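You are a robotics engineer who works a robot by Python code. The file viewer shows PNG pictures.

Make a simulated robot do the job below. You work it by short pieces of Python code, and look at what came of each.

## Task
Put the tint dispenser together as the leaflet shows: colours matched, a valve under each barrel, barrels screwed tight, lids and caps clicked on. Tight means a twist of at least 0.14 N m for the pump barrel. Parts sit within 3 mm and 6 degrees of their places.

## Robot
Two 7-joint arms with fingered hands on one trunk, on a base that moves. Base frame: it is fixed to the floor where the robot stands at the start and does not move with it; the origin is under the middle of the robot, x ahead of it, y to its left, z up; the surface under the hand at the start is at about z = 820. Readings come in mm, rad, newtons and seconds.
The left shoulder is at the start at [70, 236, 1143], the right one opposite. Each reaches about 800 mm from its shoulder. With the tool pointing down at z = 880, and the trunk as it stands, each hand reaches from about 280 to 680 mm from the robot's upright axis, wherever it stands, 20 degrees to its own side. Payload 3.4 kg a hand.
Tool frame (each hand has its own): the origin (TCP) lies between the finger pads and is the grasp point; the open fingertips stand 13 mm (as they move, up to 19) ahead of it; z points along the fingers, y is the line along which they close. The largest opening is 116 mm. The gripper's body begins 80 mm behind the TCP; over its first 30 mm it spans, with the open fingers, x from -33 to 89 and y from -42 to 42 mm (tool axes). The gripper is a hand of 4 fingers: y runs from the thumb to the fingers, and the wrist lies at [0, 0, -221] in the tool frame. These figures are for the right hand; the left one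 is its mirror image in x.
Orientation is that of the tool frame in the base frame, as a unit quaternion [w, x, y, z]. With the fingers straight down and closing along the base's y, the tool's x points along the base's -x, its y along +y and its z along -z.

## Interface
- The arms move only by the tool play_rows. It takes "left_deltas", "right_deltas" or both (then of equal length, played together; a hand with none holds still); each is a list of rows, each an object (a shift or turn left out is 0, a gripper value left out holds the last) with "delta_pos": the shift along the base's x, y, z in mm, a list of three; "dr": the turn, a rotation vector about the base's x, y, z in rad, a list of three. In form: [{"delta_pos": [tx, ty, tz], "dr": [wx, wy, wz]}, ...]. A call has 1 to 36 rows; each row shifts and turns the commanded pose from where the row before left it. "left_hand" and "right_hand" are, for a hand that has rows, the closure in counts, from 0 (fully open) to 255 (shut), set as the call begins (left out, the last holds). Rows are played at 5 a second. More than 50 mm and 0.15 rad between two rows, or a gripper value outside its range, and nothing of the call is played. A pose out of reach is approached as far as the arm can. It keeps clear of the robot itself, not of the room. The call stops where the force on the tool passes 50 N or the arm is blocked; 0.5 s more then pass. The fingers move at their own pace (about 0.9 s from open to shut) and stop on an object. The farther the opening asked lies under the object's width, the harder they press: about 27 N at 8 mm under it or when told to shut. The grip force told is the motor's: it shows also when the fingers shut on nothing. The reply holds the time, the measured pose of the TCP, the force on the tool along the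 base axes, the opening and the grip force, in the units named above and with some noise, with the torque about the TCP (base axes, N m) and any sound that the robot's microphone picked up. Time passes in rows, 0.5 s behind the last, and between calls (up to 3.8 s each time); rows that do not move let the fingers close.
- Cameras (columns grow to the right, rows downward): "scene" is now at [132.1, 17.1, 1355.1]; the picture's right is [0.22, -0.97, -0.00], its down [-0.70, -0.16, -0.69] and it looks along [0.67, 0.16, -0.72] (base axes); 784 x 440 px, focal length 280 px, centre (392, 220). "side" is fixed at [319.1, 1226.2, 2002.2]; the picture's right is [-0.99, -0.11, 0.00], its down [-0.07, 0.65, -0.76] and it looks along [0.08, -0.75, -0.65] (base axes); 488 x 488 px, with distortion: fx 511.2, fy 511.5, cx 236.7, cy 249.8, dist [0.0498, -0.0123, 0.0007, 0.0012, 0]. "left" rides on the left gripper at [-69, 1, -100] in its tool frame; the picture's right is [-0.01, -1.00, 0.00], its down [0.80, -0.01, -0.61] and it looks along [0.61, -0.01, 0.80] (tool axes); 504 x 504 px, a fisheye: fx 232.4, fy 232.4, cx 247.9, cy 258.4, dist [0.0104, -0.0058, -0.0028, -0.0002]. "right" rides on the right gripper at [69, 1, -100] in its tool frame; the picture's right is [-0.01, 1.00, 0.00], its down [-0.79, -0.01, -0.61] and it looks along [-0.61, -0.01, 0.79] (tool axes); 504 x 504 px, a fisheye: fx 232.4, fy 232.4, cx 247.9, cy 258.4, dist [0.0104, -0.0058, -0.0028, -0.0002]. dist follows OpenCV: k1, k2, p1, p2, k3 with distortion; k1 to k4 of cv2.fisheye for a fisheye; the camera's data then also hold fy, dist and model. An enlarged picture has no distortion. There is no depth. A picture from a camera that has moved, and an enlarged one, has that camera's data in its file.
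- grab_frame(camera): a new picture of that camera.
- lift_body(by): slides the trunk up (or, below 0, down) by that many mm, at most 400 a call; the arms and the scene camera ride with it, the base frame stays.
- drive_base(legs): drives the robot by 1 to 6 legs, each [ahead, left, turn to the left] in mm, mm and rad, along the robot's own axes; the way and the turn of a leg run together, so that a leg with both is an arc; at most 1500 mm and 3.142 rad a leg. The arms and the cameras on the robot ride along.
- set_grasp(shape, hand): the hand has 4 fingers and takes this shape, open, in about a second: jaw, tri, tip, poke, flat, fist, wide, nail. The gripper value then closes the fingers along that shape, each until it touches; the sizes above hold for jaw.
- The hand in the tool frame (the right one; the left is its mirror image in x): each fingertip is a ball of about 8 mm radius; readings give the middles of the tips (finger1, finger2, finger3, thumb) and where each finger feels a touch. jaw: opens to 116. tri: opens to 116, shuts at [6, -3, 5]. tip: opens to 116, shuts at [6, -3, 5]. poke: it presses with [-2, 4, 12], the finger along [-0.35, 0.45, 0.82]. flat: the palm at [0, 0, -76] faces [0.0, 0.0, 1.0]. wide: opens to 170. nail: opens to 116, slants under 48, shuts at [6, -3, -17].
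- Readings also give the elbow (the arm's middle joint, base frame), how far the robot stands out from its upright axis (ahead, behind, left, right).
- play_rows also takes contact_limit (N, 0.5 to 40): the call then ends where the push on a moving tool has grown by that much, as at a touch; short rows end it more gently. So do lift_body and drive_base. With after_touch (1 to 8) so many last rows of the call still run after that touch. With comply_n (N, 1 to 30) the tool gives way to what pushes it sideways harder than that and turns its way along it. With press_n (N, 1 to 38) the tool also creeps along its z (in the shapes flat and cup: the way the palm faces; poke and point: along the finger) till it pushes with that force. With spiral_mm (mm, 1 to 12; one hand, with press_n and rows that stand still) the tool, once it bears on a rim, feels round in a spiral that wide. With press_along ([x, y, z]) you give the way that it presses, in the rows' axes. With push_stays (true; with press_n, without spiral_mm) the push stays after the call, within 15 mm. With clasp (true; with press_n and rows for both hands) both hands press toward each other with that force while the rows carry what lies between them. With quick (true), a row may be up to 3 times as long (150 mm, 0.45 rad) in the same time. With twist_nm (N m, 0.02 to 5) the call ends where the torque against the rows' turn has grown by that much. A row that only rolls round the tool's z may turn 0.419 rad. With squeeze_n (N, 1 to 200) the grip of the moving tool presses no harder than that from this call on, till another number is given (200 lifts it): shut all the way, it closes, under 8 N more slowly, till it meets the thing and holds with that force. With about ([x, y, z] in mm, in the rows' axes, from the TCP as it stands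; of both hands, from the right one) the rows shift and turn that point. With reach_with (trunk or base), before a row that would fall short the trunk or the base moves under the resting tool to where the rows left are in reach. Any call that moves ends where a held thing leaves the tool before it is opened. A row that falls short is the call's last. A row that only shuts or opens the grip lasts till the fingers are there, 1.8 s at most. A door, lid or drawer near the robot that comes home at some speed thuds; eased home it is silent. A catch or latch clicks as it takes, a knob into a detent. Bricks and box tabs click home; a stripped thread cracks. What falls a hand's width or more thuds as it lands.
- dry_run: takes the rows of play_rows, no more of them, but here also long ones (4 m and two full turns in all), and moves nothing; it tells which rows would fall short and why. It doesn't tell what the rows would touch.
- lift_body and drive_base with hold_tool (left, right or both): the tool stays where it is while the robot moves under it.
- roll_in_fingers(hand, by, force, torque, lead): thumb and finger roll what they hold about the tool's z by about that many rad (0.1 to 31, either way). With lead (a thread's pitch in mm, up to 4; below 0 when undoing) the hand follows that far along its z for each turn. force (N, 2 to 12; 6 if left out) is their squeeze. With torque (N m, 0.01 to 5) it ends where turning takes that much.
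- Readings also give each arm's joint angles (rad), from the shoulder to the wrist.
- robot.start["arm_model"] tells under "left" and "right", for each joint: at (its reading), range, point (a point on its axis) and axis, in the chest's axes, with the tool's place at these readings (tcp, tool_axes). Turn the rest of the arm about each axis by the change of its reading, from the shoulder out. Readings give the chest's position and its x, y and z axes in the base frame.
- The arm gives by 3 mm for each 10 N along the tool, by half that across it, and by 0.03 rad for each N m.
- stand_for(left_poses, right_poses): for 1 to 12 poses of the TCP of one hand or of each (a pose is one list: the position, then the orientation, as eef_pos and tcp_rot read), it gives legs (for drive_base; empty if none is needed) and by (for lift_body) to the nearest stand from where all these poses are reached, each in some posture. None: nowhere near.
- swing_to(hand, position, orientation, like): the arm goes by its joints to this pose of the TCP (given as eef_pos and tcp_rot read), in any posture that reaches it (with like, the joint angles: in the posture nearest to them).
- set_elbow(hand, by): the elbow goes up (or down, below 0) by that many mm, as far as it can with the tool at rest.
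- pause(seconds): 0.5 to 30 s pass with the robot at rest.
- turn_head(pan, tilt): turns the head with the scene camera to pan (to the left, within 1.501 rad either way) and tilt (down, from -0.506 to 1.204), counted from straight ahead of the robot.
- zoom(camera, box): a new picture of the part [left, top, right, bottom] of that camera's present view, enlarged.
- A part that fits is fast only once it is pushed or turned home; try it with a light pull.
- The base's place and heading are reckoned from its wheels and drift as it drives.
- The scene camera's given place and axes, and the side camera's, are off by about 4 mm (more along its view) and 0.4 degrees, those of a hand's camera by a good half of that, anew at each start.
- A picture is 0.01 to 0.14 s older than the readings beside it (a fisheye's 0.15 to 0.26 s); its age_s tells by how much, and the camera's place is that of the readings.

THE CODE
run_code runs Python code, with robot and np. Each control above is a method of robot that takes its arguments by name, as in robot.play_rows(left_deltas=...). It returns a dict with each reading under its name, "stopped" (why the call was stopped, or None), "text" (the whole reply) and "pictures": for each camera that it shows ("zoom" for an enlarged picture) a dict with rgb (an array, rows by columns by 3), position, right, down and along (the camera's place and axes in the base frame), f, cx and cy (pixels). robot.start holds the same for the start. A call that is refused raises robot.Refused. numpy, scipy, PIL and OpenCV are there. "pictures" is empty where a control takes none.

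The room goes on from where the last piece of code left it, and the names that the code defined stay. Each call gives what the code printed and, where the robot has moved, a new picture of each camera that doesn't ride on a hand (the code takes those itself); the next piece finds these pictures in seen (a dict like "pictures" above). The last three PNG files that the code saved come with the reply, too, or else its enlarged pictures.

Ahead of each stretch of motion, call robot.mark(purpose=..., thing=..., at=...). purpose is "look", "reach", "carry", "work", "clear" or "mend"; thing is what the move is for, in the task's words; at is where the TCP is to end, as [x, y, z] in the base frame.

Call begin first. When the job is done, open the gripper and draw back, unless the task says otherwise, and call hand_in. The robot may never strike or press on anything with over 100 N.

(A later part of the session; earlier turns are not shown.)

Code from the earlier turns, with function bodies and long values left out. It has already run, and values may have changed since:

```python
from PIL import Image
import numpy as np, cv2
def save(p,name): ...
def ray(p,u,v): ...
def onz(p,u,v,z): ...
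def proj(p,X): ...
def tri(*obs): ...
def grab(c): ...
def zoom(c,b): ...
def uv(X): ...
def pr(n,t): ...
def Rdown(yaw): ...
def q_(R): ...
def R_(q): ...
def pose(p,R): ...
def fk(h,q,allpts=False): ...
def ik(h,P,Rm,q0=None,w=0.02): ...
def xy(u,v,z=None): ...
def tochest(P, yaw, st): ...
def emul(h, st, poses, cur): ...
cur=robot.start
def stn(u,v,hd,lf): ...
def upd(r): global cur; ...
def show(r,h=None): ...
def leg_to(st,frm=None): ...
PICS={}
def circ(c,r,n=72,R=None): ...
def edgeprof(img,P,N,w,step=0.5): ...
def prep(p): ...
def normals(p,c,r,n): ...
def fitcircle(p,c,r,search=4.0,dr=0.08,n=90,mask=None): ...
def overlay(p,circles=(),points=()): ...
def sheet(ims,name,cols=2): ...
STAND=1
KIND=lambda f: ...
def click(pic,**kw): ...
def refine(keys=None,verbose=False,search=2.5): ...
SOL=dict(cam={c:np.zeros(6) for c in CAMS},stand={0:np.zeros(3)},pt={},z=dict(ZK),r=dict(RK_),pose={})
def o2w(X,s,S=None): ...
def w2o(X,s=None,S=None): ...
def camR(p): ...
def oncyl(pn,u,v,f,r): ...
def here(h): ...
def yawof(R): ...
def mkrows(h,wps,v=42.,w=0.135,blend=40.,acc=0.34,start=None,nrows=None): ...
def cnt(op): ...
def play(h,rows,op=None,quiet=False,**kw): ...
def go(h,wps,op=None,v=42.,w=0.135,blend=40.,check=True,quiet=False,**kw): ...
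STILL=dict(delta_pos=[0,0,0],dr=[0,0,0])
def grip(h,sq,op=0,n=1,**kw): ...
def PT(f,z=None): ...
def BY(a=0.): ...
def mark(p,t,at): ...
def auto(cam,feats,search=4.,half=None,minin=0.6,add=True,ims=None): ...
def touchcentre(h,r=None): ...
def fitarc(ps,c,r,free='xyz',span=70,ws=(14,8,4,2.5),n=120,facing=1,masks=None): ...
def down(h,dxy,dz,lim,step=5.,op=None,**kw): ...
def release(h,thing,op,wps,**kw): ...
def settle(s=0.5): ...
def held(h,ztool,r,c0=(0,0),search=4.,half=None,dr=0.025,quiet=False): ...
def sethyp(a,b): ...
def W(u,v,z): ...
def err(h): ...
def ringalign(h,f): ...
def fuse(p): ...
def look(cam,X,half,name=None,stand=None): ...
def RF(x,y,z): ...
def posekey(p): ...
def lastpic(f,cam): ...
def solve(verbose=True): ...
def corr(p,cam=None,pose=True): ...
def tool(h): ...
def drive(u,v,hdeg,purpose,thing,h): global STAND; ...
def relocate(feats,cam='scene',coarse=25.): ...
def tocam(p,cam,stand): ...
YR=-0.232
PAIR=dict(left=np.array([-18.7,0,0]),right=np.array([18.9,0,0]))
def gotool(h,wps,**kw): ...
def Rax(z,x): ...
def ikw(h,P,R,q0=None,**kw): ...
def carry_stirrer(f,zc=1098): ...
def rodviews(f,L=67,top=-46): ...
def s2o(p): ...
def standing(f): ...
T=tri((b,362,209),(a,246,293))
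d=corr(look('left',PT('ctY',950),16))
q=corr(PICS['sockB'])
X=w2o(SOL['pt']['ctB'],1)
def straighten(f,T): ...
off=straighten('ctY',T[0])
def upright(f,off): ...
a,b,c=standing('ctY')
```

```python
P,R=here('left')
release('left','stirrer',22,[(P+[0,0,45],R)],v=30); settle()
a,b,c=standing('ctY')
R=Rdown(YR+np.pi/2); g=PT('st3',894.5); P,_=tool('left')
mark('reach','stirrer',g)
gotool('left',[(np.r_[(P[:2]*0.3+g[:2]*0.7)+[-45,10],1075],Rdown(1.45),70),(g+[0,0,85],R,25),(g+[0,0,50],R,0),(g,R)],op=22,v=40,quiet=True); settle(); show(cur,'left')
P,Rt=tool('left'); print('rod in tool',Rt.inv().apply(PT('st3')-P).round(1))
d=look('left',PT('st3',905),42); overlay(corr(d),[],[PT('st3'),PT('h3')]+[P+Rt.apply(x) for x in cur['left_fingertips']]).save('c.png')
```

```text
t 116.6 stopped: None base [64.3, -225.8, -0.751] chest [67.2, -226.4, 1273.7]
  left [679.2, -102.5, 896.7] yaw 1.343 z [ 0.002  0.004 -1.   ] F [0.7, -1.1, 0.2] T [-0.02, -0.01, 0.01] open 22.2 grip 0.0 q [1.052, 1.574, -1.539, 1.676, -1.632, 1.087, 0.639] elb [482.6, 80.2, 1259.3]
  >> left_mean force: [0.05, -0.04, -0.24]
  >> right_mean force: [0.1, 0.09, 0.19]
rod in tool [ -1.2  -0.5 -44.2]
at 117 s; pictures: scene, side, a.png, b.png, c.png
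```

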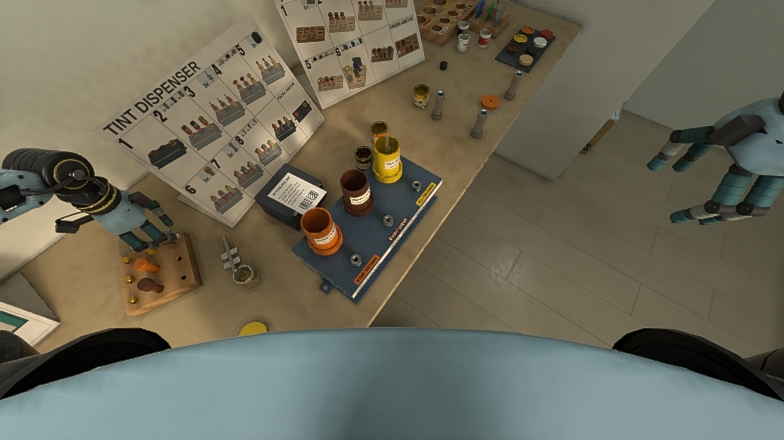

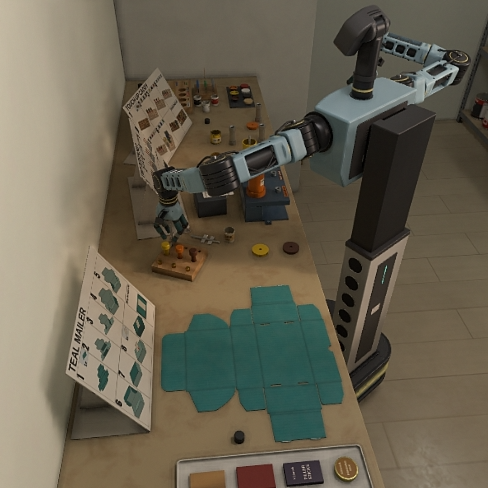

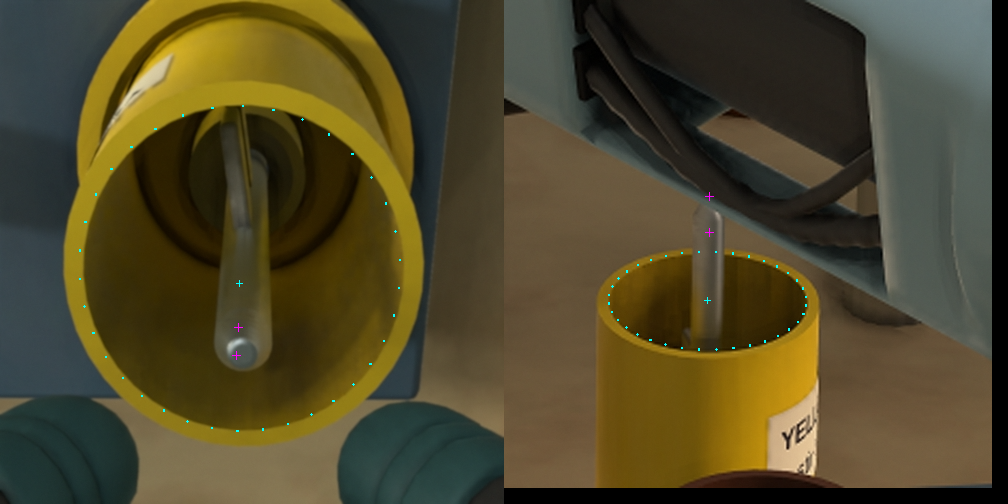

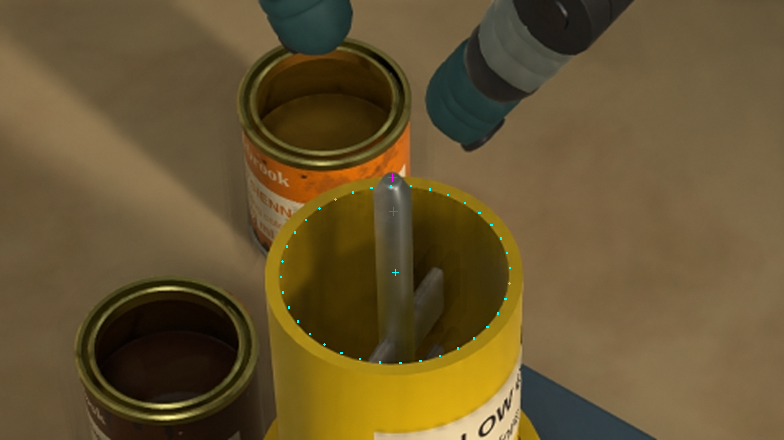

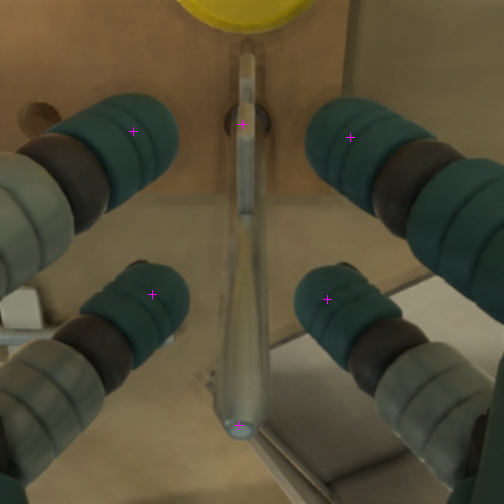

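```python
d=Rt.apply([-1.3,0,0])+[0,0,-1.3]
play('left',[dict(delta_pos=d.tolist(),dr=[0,0,0])],quiet=True)
grip('left',10,quiet=True); print(cur['left_opening'],cur['left_finger_force'],cur.get('left_touch'))
ok=sum(t is not None for t in (cur.get('left_touch') or []))
assert ok==4
R=Rdown(BY(np.pi/2)); g=PT('ctB',1080); P,R0_=tool('left'); zc=1098
mark('carry','stirrer',g-[0,0,66])
mid=P+(g-P)*0.45+[-15,10,0]; mid[2]=zc
gotool('left',[(P+[0,0,32],R0_,0),(P+[-15,8,95],R0_,40),(mid,Rdown(1.55),60),(np.r_[g[:2],zc],R,14),(g,R)],v=34,quiet=True); settle(); show(cur,'left')
a,b,c=rodviews('ctB',L=65)
```

```text
1.3 9.9 [[-18.6, 0.4, 3.9], [17.4, 0.6, 4.5], [18.8, -2.8, 4.3], [-18.0, -1.8, 4.3]]
t 124.8 stopped: None base [64.3, -225.8, -0.751] chest [66.6, -229.7, 1274.2]
  left [432.8, -465.2, 1081.4] yaw 1.768 z [ 0.003  0.    -1.   ] F [-0.2, 0.2, 0.6] T [-0.04, 0.0, -0.02] open 1.3 grip 10.3 q [1.482, 0.557, -1.386, 1.852, -1.607, 1.723, 2.229] elb [541.6, -181.4, 1254.8]
  >> left_mean force: [0.16, -0.15, 0.14]
  >> left_touch: [[-19.2, 1.5, 3.5], [17.4, 0.5, 4.5], [19.4, -2.4, 3.6], [-17.9, -1.8, 4.4]]
  >> right_mean force: [-0.12, -0.08, -0.17]
tool - canister [-1.1  0.5 79.7]
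at 125 s; pictures: scene, side, a.png, b.png
```

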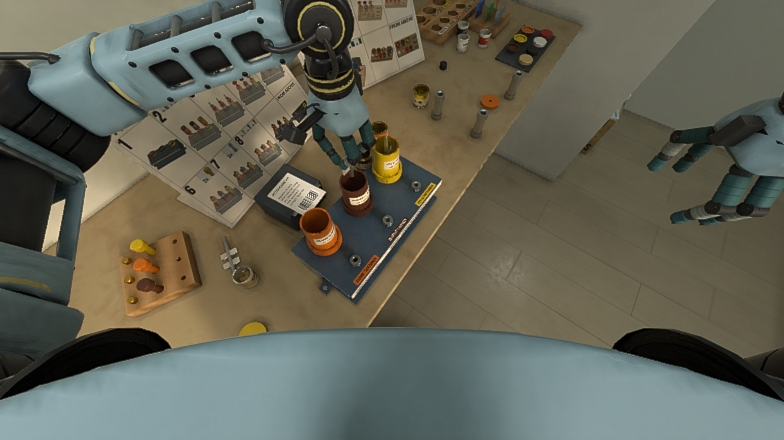

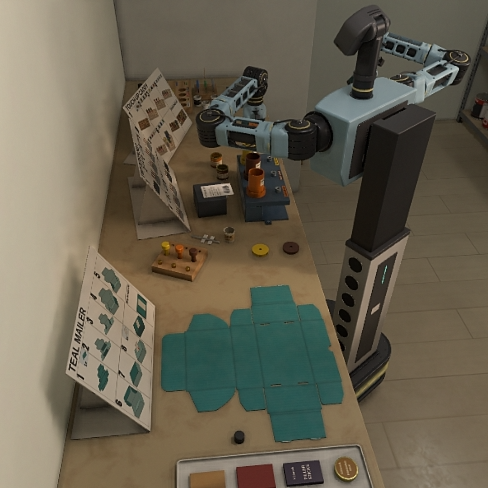

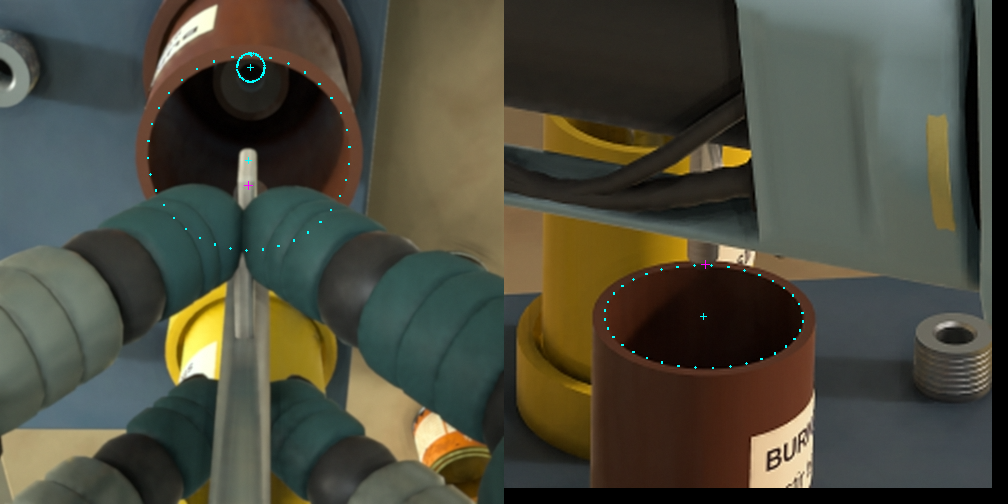

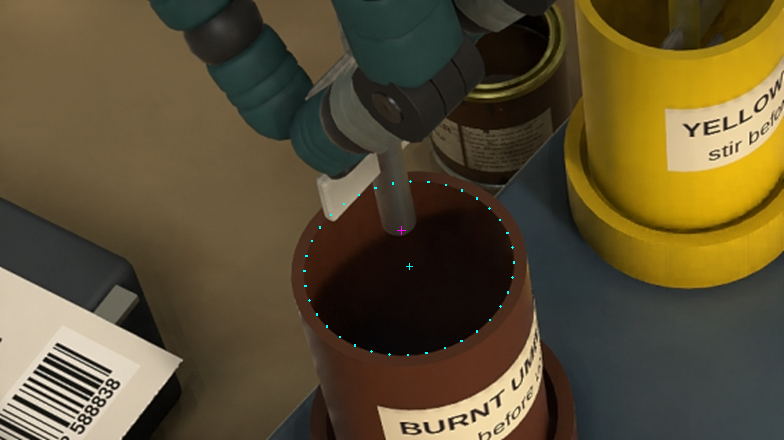

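```python
P,_=tool('left'); mark('carry','stirrer',PT('ctB',1014))
down('left',[0.1,-0.5],1014.5-P[2],3); settle()
P,Rt=tool('left'); print('tool - canister',(P-PT('ctB')).round(1),cur['left_touch'])
P,R=here('left'); mark('clear','stirrer',P+[0,0,10])
play('left',[STILL]+mkrows('left',[(P+[0,0,9],R)],v=10),op=14,quiet=True); show(cur,'left'); settle()
a,b,c=standing('ctB')
```

```text
t 128.2 stopped: None base [64.3, -225.8, -0.751] chest [67.5, -229.2, 1277.1]
  left [432.2, -466.1, 1013.1] yaw 1.768 z [ 0.003  0.    -1.   ] F [-0.6, -0.1, 1.1] T [-0.03, -0.02, 0.0] open 1.6 grip 9.9 q [1.382, 0.562, -1.487, 1.843, -1.731, 1.595, 2.217] elb [540.0, -174.6, 1233.4]
  >> left_touch: [[-18.6, 1.1, 4.0], [18.6, 0.8, 3.9], [19.0, -3.2, 4.3], [-17.5, -2.2, 4.1]]
  >> left joints allow a turn about the tool's z of: [5.236, -0.698]
tool - canister [-0.5 -1.2 11.9] [[-19.0, 1.0, 4.1], [18.9, -0.6, 3.8], [19.4, -2.9, 3.9], [-18.1, -2.3, 4.0]]
t 130.6 stopped: None base [64.3, -225.8, -0.751] chest [67.5, -229.2, 1277.1]
  left [432.9, -466.6, 1022.2] yaw 1.768 z [ 0.003  0.    -1.   ] F [0.4, 0.0, -0.5] T [-0.01, 0.0, 0.0] open 15.0 grip 0.1 q [1.395, 0.56, -1.475, 1.845, -1.716, 1.609, 2.217] elb [541.3, -179.6, 1234.4]
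  >> left joints allow a turn about the tool's z of: [5.236, -0.698]
at 131 s; pictures: scene, side, a.png, b.png
```

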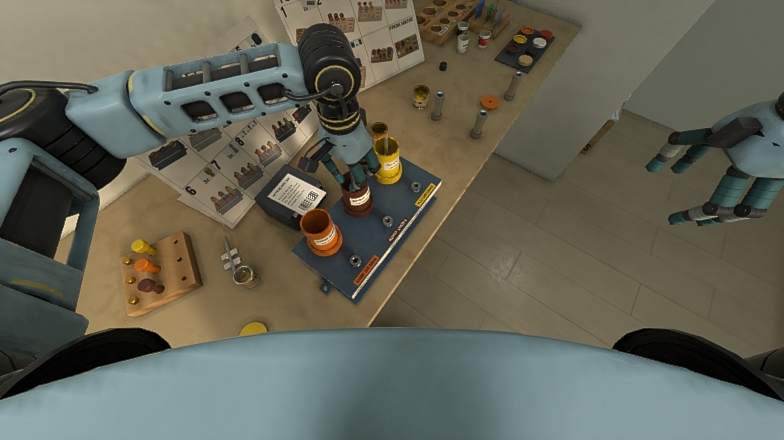

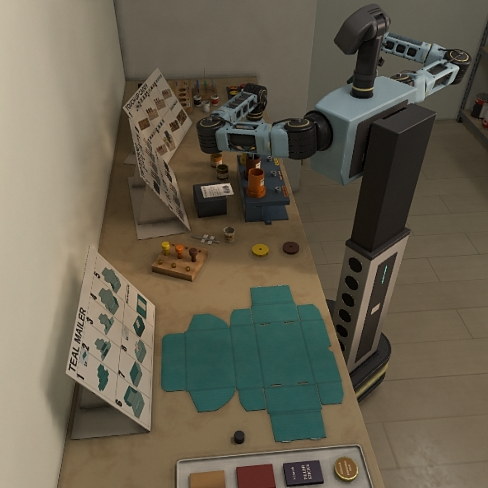

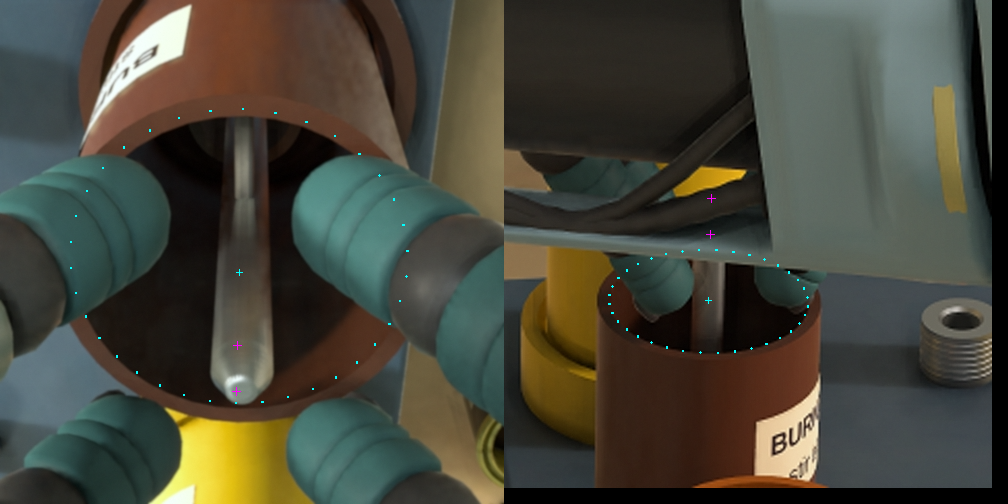

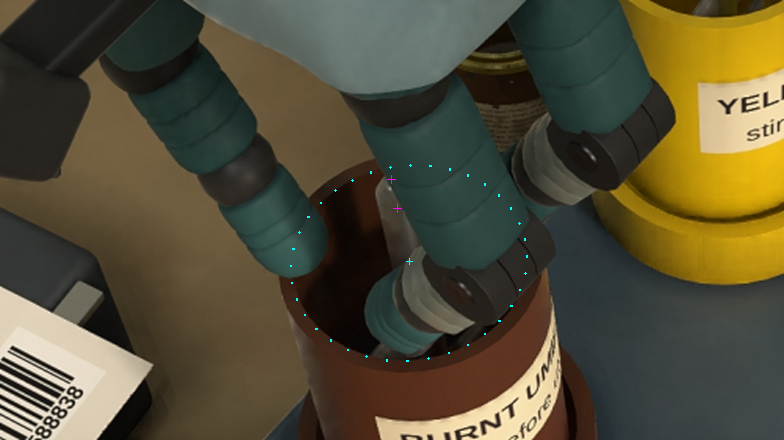

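```python
P,R=here('left')
mark('clear','stirrer',P+[5,30,55])
go('left',[(P+[0,0,45],R,20),(P+[10,40,58],Rdown(1.9))],v=34,quiet=True)
top=w2o(np.array([630.8,-183.3,824.5])); bot=w2o(np.array([521.6,-158.,824.5])); ax_=(top-bot)/np.linalg.norm(top-bot)
Rp=Rax([0,0,-1],ax_); A=top-33*ax_; Pp=A+18.7*ax_
mark('mend','stirrer',np.r_[Pp[:2],830])
upd(robot.set_grasp(shape='nail',hand='left')); print(cur['left_fingertips'])
gotool('left',[(np.r_[Pp[:2]-20*ax_[:2],1030],Rdown(2.75),70),(np.r_[Pp[:2]-6*ax_[:2],900],Rp,15),(np.r_[Pp[:2]-3*ax_[:2],868],Rp)],op=20,v=38,quiet=True); settle(); show(cur,'left'); print(cur['left_fingertips'])
P,Rt=tool('left'); tips=[P+Rt.apply(x) for x in cur['left_fingertips']]
a=corr(look('left',P+[0,0,-15],60)); b=corr(look('scene',P+[0,0,-10],70)); c=corr(look('side',o2w(P+[0,0,-10],STAND),80))
sheet([overlay(a,[],tips+[top,bot,A]),c],'a.png'); overlay(b,[],tips+[top,bot,A]).save('b.png')
```

```text
[[-18.6, 63.7, 6.3], [19.1, 64.1, 6.0], [19.6, -63.9, 4.3], [-17.7, -64.3, 4.3]]
t 138.2 stopped: None base [64.3, -225.8, -0.751] chest [67.3, -227.6, 1277.2]
  left [614.5, -185.3, 867.7] yaw 2.915 z [-0.    -0.002 -1.   ] F [-0.2, -0.1, 0.6] T [0.01, 0.02, -0.01] open 19.7 grip 0.1 q [0.979, 1.433, -1.532, 1.857, -1.826, 1.07, 2.581] elb [498.5, 56.4, 1238.9]
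  >> left_mean force: [-0.27, 0.12, 0.17]
  >> right_mean force: [0.14, 0.44, -0.44]
[[-18.4, 18.0, -17.3], [18.7, 17.7, -17.7], [19.0, -17.9, -17.3], [-19.1, -17.7, -16.6]]
at 138 s; pictures: scene, side, a.png, b.png
```

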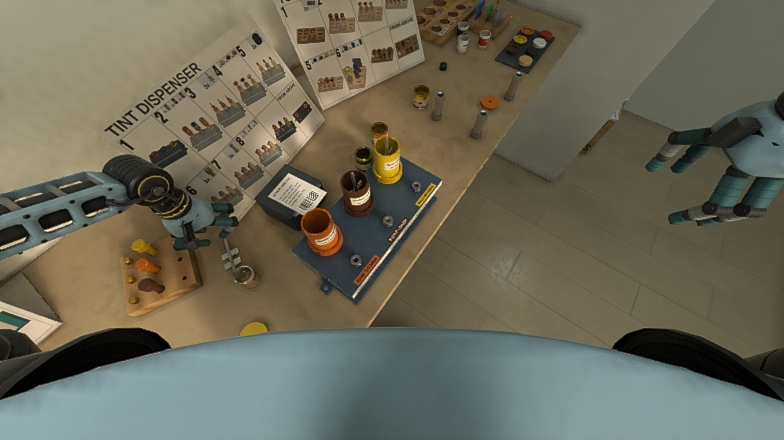

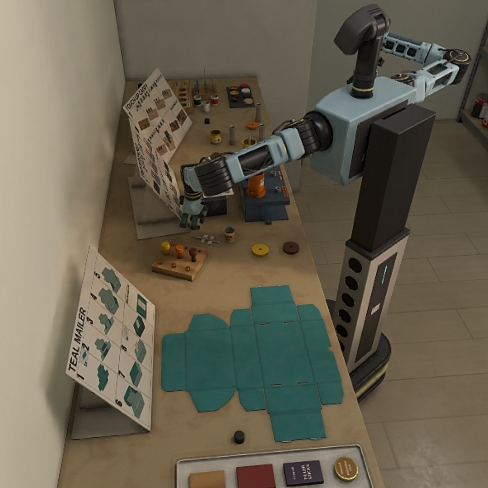

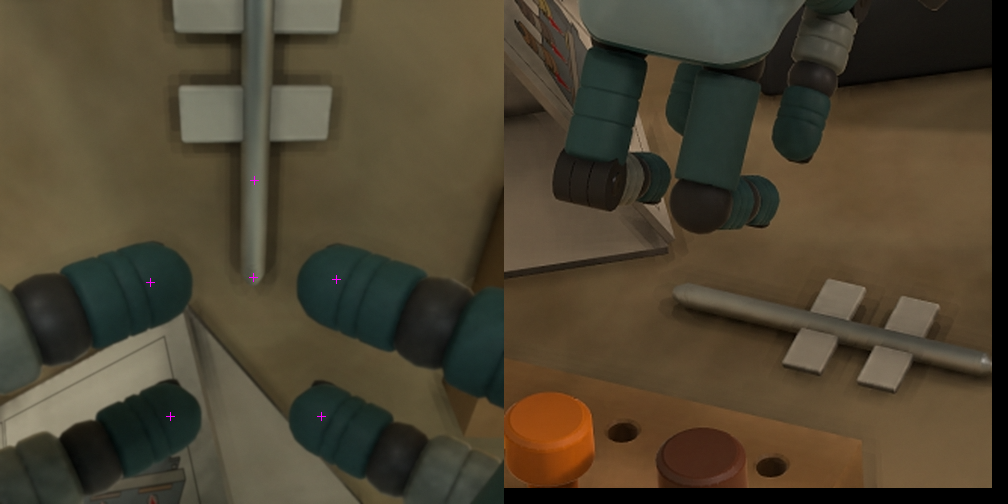

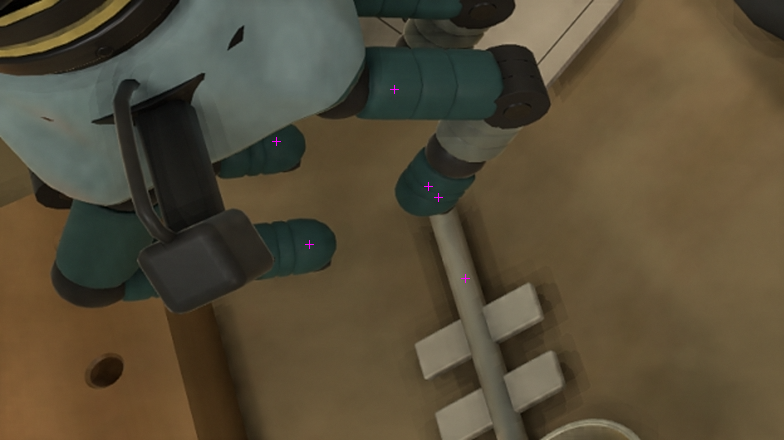

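```python
cs=s2o(c)
def intool(T): return Rt.inv().apply(T[0]-P).round(1),T[1]
print('thumb knuckle',intool(tri((b,88,275),(cs,196,205))))
print('finger3 knuckle',intool(tri((b,55,182),(cs,84,180))))
lat=np.array([-ax_[1],ax_[0],0])
def rel(X): d=np.array(X)-top; return np.array([d@ax_,d@lat,X[2]]).round(1)
a2=corr(PICS['s2_rack'])
print('rack edge',rel(onz(a2,681,289,850.5)),rel(onz(a2,617,38,850.5)))
print('leaflet corner',rel(onz(a,189,311,821)),'leaflet bottom edge',rel(onz(a,5,395,821)),'left edge top',rel(w2o(np.array([783.4,-159.2,1082.5]))))
print('paddle',rel(onz(a,180,142,829)),rel(onz(a,329,139,824)),rel(onz(a,179,86,829)),'rod top',rel(onz(a,254,285,825)),'rod mid',rel(onz(a,257,100,829)))
print('tool',rel(P))
d=corr(look('left',P+Rt.apply([0,0,-25]),80)); e_=corr(look('scene',P+[0,0,30],110)); save(grab('left'),'a.png'); save(e_,'b.png')
save(look('side',o2w(P+Rt.apply([-19,0,-17]),STAND),45),'c.png')
```

```text
thumb knuckle (array([-20.3, -60. , -47.9]), [0.3, 0.3])
finger3 knuckle (array([ 14.8, -62.2, -48.9]), [1.4, 1.4])
rack edge [-96.5  73.7 850.5] [ 45.6  73.7 850.5]
leaflet corner [ 16.6 -22.7 821. ] leaflet bottom edge [  59.8 -100.   821. ] left edge top [ 143.2   57.9 1082.5]
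paddle [-45.3 -19.9 829. ] [-45.   20.5 824. ] [-59.2 -19.  829. ] rod top [2.70e+00 2.00e-01 8.25e+02] rod mid [-5.62e+01  6.00e-01  8.29e+02]
tool [-18.6  -1.3 867.5]
at 138 s; pictures: a.png, b.png, c.png
```

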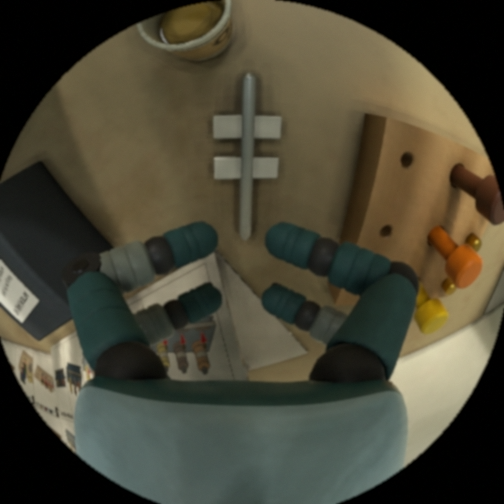

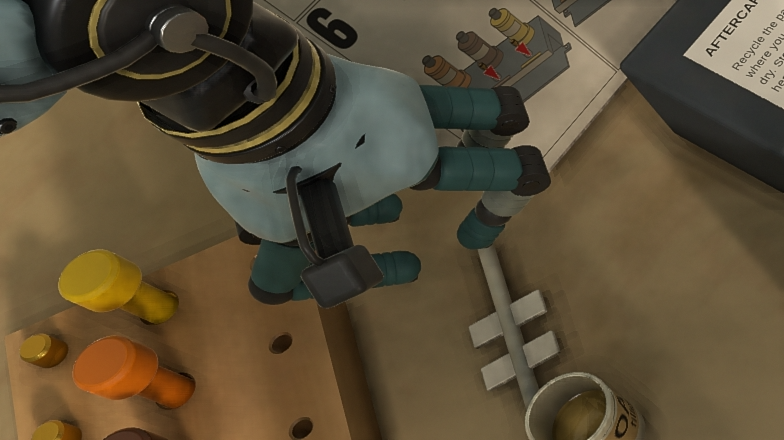

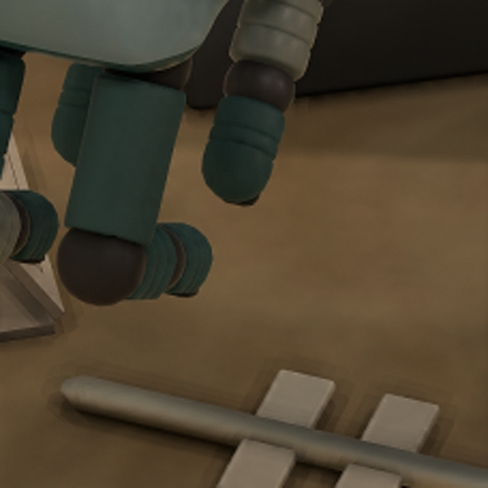

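```python
tg=top-15.3*ax_+0.3*lat; tg[2]=819
mark('mend','stirrer',tg-[0,0,6])
gotool('left',[(tg+[0,0,22],Rp,10),(tg,Rp)],v=16,quiet=True); settle(); P,Rt=tool('left'); print(rel(P),cur['left_wrist_force'])
play('left',[STILL]*6,press_n=3); P,Rt=tool('left'); print(rel(P),cur['left_fingertips'])
tips=[P+Rt.apply(x) for x in cur['left_fingertips']]
a=corr(look('left',P+[0,0,15],45)); overlay(a,[],tips+[top,bot]).save('a.png'); save(look('scene',P+[0,0,15],60),'b.png')
```

```text
[-15.3   1.5 818.5] [0.5, -0.7, 0.2]
t 141.9 stopped: None base [64.3, -225.8, -0.751] chest [67.4, -227.7, 1277.2]
  left [618.0, -183.6, 813.3] yaw 2.915 z [-0.    -0.002 -1.   ] F [0.2, 0.3, -0.5] T [-0.01, 0.02, -0.01] open 19.7 grip 0.0 q [0.895, 1.321, -1.566, 1.7, -1.859, 0.951, 2.564] elb [508.4, 36.2, 1215.6]
  >> left_mean force: [0.16, -0.2, -0.17]
  >> right_mean force: [0.04, 0.11, -0.01]
  >> left joints allow a turn about the tool's z of: [5.585, -0.349]
[-14.7   1.3 813.4] [[-18.4, 18.0, -17.3], [18.7, 17.7, -17.7], [19.0, -17.9, -17.3], [-19.1, -17.7, -16.6]]
at 142 s; pictures: scene, side, a.png, b.png
```

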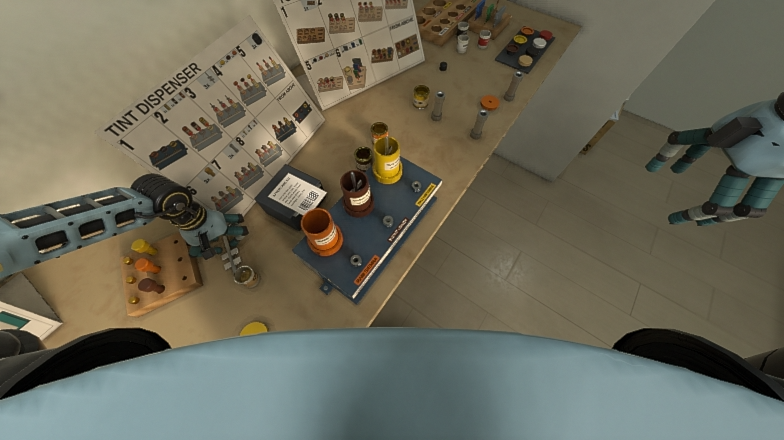

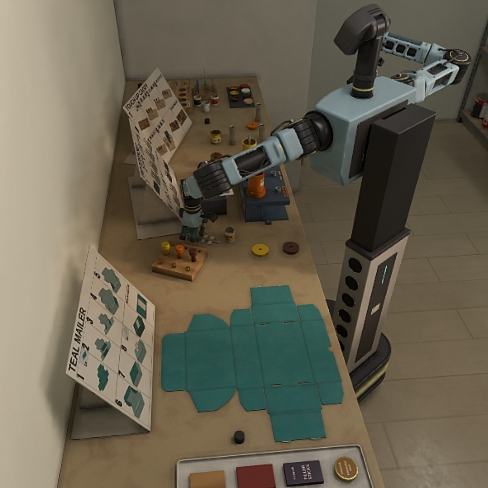

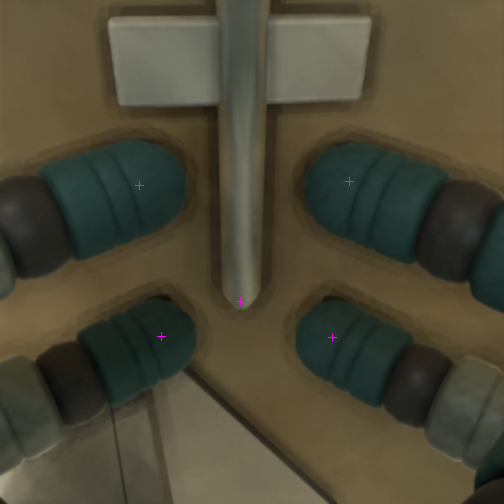

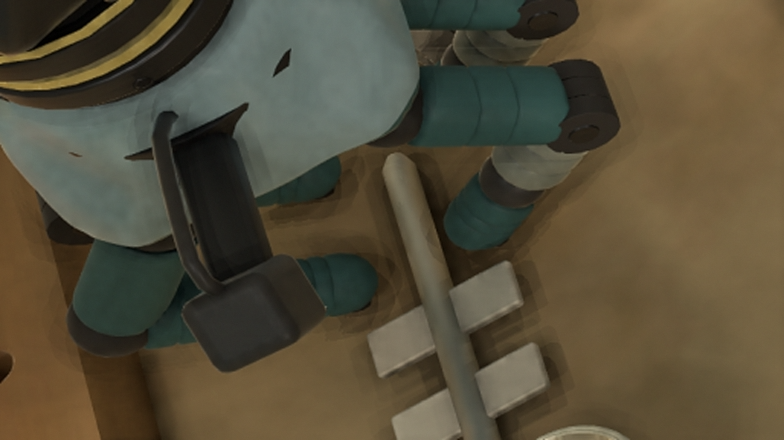

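```python
play('left',[STILL]*8,press_n=3)
play('left',[STILL]*3,op=0,squeeze_n=5,press_n=3); print(cur['left_fingertips'])
P,Rt=tool('left'); tips=[P+Rt.apply(x) for x in cur['left_fingertips']]
a=corr(look('left',P+[0,0,15],45)); overlay(a,[],tips+[top,bot]).save('a.png'); save(look('scene',P+[0,0,15],50),'b.png')
```

```text
t 143.8 stopped: None base [64.3, -225.8, -0.751] chest [66.9, -227.7, 1277.2]
  left [619.3, -183.7, 811.9] yaw 2.913 z [-0.    -0.002 -1.   ] F [1.1, 0.4, 4.5] T [0.01, 0.0, -0.03] open 19.9 grip 0.0 q [0.894, 1.316, -1.566, 1.693, -1.861, 0.949, 2.564] elb [508.6, 36.3, 1215.8]
  >> left_mean force: [0.31, 0.19, 2.24]
  >> left_touch: [[-20.5, 15.6, -8.0], -, [17.1, -15.6, -7.5], [-18.1, -16.5, -8.0]]
  >> right_mean force: [-0.09, 0.08, -0.18]
  >> left joints allow a turn about the tool's z of: [5.585, -0.349]
t 145.1 stopped: None base [64.3, -225.8, -0.751] chest [67.1, -227.8, 1277.2]
  left [619.2, -184.5, 810.5] yaw 2.913 z [-0.    -0.002 -1.   ] F [0.7, -0.8, 2.4] T [0.01, 0.04, -0.02] open 0.4 grip 5.3 q [0.892, 1.316, -1.566, 1.693, -1.859, 0.948, 2.56] elb [508.6, 36.3, 1215.8]
  >> left_mean force: [0.22, 0.38, 2.71]
  >> left_touch: [[-19.2, 3.6, -15.6], [15.8, 1.9, -13.8], [14.8, -1.0, -14.3], [-17.9, -3.0, -14.0]]
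  >> right_mean force: [0.18, -0.07, -0.07]
  >> left joints allow a turn about the tool's z of: [5.585, -0.349]
[[-19.5, 8.9, -18.5], [18.0, 7.3, -17.7], [18.1, -6.4, -19.1], [-19.0, -7.6, -17.6]]
at 145 s; pictures: scene, side, a.png, b.png
```

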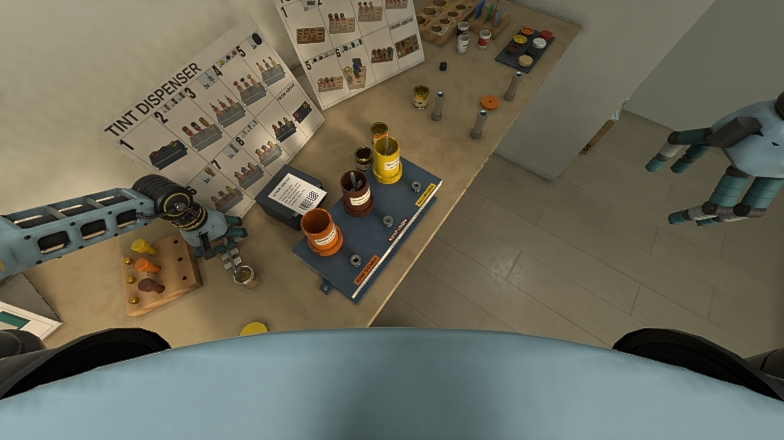

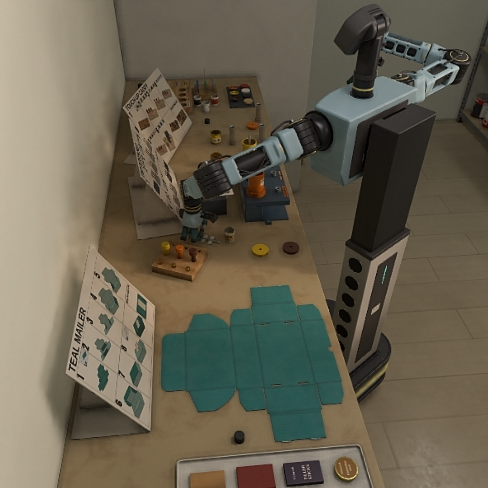

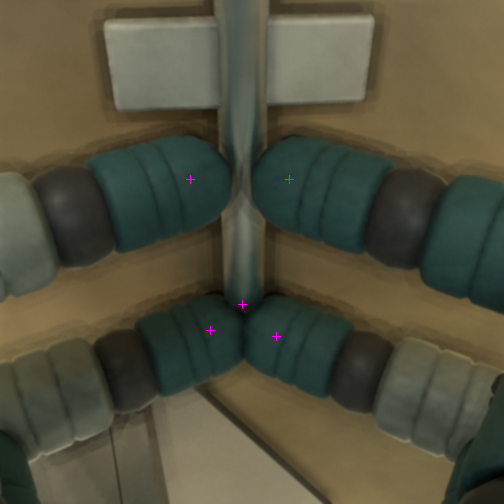

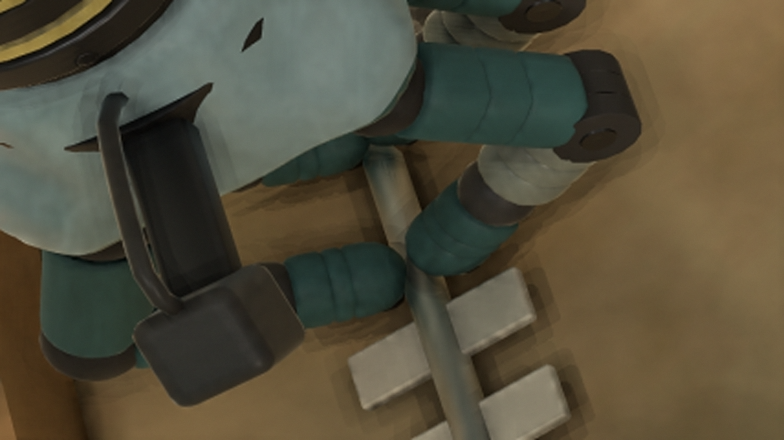

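```python
P,R=here('left'); mark('mend','stirrer',P+[0,0,36])
play('left',[dict(delta_pos=[0,0,4],dr=[0,0,0])]+[dict(delta_pos=(np.array([0,0,8])-1.0*ax_).tolist(),dr=[0,0,0])]*4,quiet=True); settle(); show(cur,'left'); print(cur['left_fingertips'])
P,Rt=tool('left'); axp=[P+Rt.apply([x,0,-14]) for x in(16,-96)]
a=corr(look('left',P+Rt.apply([-45,0,-14]),60)); b=corr(look('scene',P+Rt.apply([-45,0,-14]),65)); c=corr(look('side',o2w(P+Rt.apply([-40,0,-14]),STAND),75))
sheet([overlay(a,[],axp),overlay(s2o(c),[],axp)],'a.png'); overlay(b,[],axp).save('b.png')
```

```text
t 147.2 stopped: None base [64.3, -225.8, -0.751] chest [67.3, -227.6, 1277.2]
  left [614.1, -181.8, 846.6] yaw 2.915 z [-0.    -0.002 -1.   ] F [-0.4, 0.6, 0.2] T [0.0, -0.03, 0.0] open 0.0 grip 4.9 q [0.927, 1.398, -1.527, 1.81, -1.847, 1.025, 2.58] elb [501.4, 50.6, 1233.3]
  >> left_mean force: [0.03, 0.55, -0.01]
  >> right_mean force: [-0.33, -0.02, -0.53]
[[-19.1, 5.5, -18.8], [18.5, 5.3, -18.9], [19.3, -4.6, -19.0], [-18.2, -6.2, -18.0]]
at 147 s; pictures: scene, side, a.png, b.png
```

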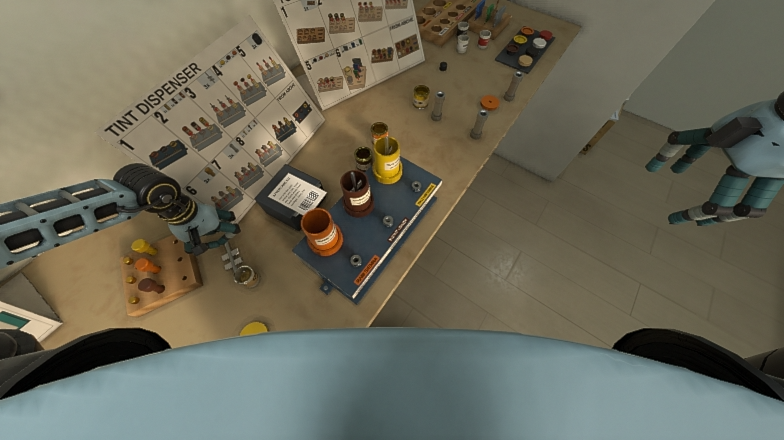

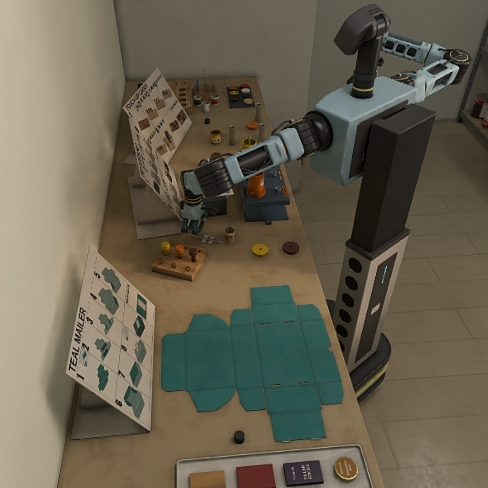

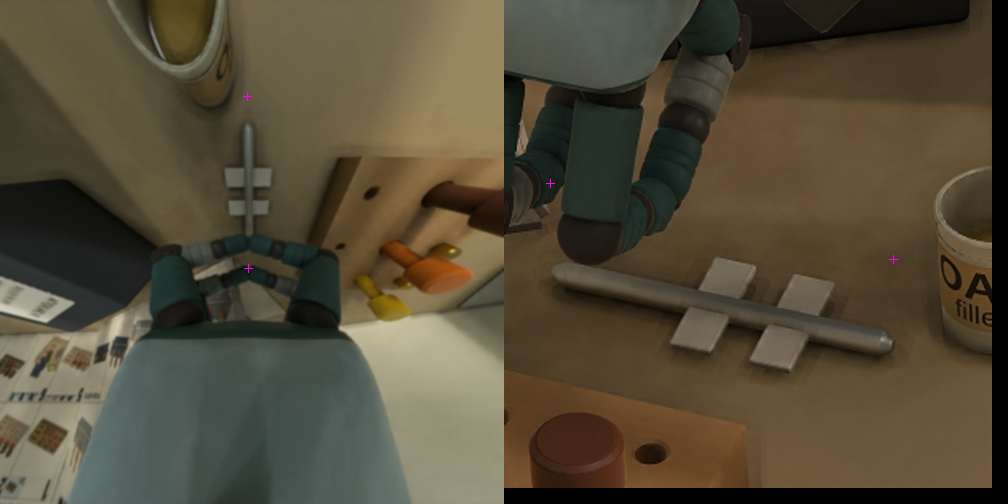

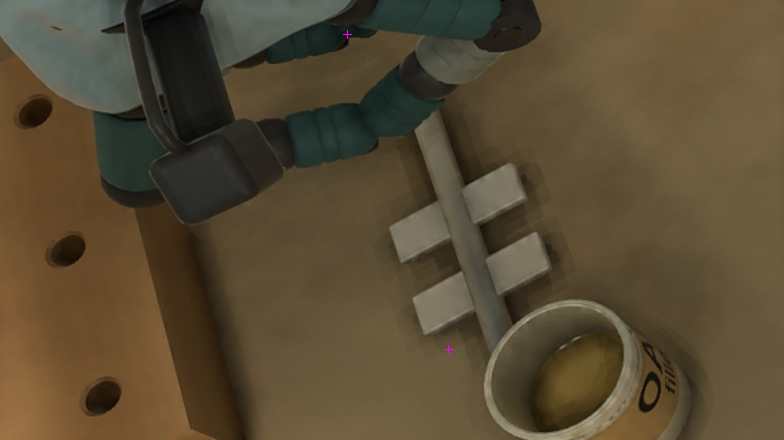

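```python
P,Rt=tool('left'); X=P+Rt.apply([-19,0,-15])
b=corr(look('scene',X,24)); a=corr(look('left',P+Rt.apply([19,0,-15]),22)); a1=corr(look('left',X,22))
sheet([a,a1],'a.png'); 
im=overlay(b,[],[P+Rt.apply(x) for x in cur['left_fingertips']]); im.resize((1176,660),Image.LANCZOS).save('b.png')
d=corr(look('left',top-75*ax_,50)); c=s2o(corr(look('side',o2w(top-55*ax_,STAND),70))); sheet([overlay(d,[],[top,bot]),overlay(c,[],[top,bot])],'c.png')
```

```text
at 147 s; pictures: a.png, b.png, c.png
```

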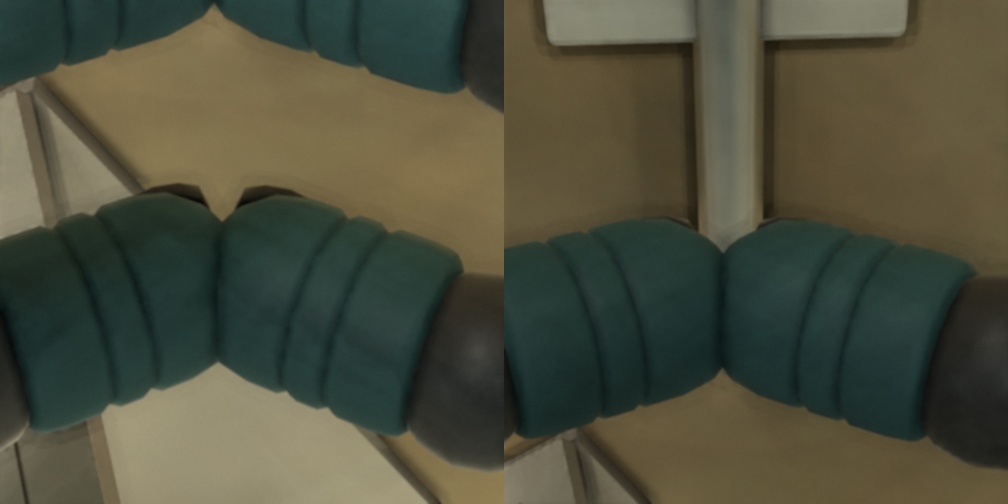

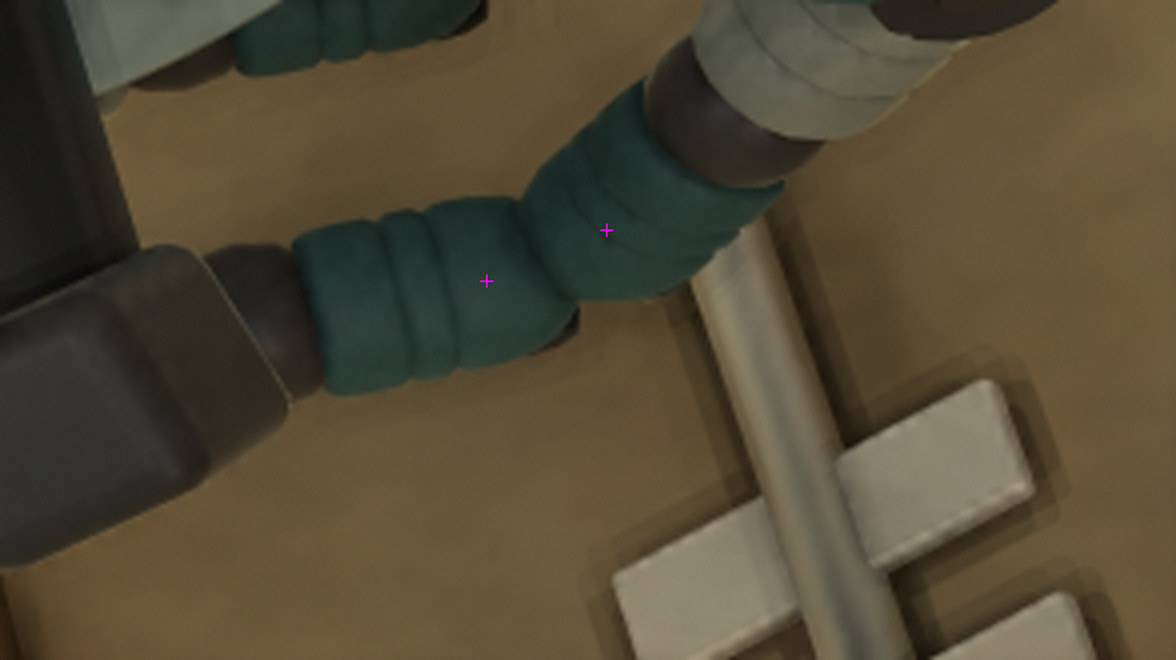

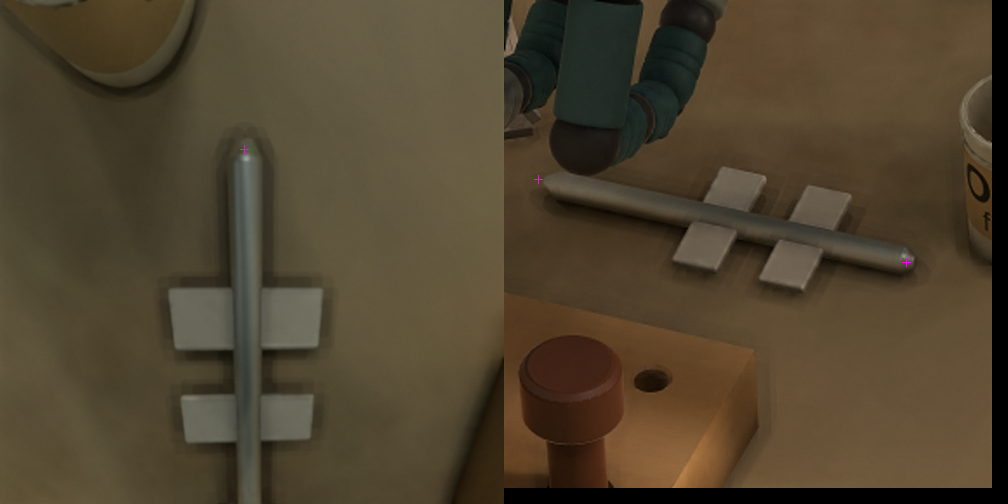

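```python
top=top-1.5*ax_; bot=bot-1.5*ax_
tg=top-16.0*ax_+0.3*lat; tg[2]=814
mark('mend','stirrer',tg-[0,0,3])
gotool('left',[(tg+[0,0,14],Rp,8),(tg,Rp)],op=18,v=12,quiet=True); settle(); P,Rt=tool('left'); print(rel(P),cur['left_wrist_force'])
play('left',[STILL]*5,press_n=5)
play('left',[STILL]*5,op=0,squeeze_n=20,press_n=6); print(cur['left_fingertips'])
P,Rt=tool('left'); print(rel(P)); tips=[P+Rt.apply(x) for x in cur['left_fingertips']]
a=corr(look('left',P+[0,0,15],40)); overlay(a,[],tips+[top,bot]).save('a.png'); save(look('scene',P+[0,0,15],40),'b.png')
```

```text
[-1.570e+01 -6.000e-01  8.134e+02] [-0.6, -0.2, 0.5]
t 150.4 stopped: None base [64.3, -225.8, -0.751] chest [66.7, -226.4, 1277.0]
  left [616.8, -185.1, 811.5] yaw 2.905 z [ 0.005  0.005 -1.   ] F [0.9, 0.7, 6.0] T [0.02, 0.05, -0.01] open 18.8 grip 0.0 q [0.876, 1.312, -1.548, 1.702, -1.876, 0.96, 2.571] elb [511.1, 33.8, 1214.3]
  >> left_mean force: [0.15, -0.17, 2.83]
  >> left_touch: [[-19.3, 13.6, -9.5], [17.1, 14.1, -8.9], -, [-18.7, -15.1, -9.5]]
  >> right_mean force: [-0.16, 0.12, 0.03]
  >> left joints allow a turn about the tool's z of: [5.585, -0.349]
t 151.8 stopped: None base [64.3, -225.8, -0.751] chest [66.8, -226.5, 1276.9]
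  left [616.5, -183.8, 811.3] yaw 2.905 z [ 0.002  0.004 -1.   ] F [1.2, -1.2, 3.8] T [0.04, 0.05, -0.01] open 1.0 grip 4.5 q [0.874, 1.311, -1.55, 1.7, -1.876, 0.96, 2.569] elb [505.9, 32.3, 1214.2]
  >> left_mean force: [0.18, -0.28, 5.21]
  >> left_touch: [[-19.2, 3.8, -14.9], [14.6, 1.6, -14.6], [15.0, -1.1, -14.2], [-18.2, -3.4, -15.4]]
  >> right_mean force: [0.0, 0.07, -0.17]
  >> left joints allow a turn about the tool's z of: [5.585, -0.349]
[[-19.0, 9.0, -18.1], [19.0, 5.9, -18.1], [19.2, -5.3, -18.9], [-18.5, -8.2, -17.7]]
[-1.610e+01  3.000e-01  8.105e+02]
at 152 s; pictures: scene, side, a.png, b.png
```

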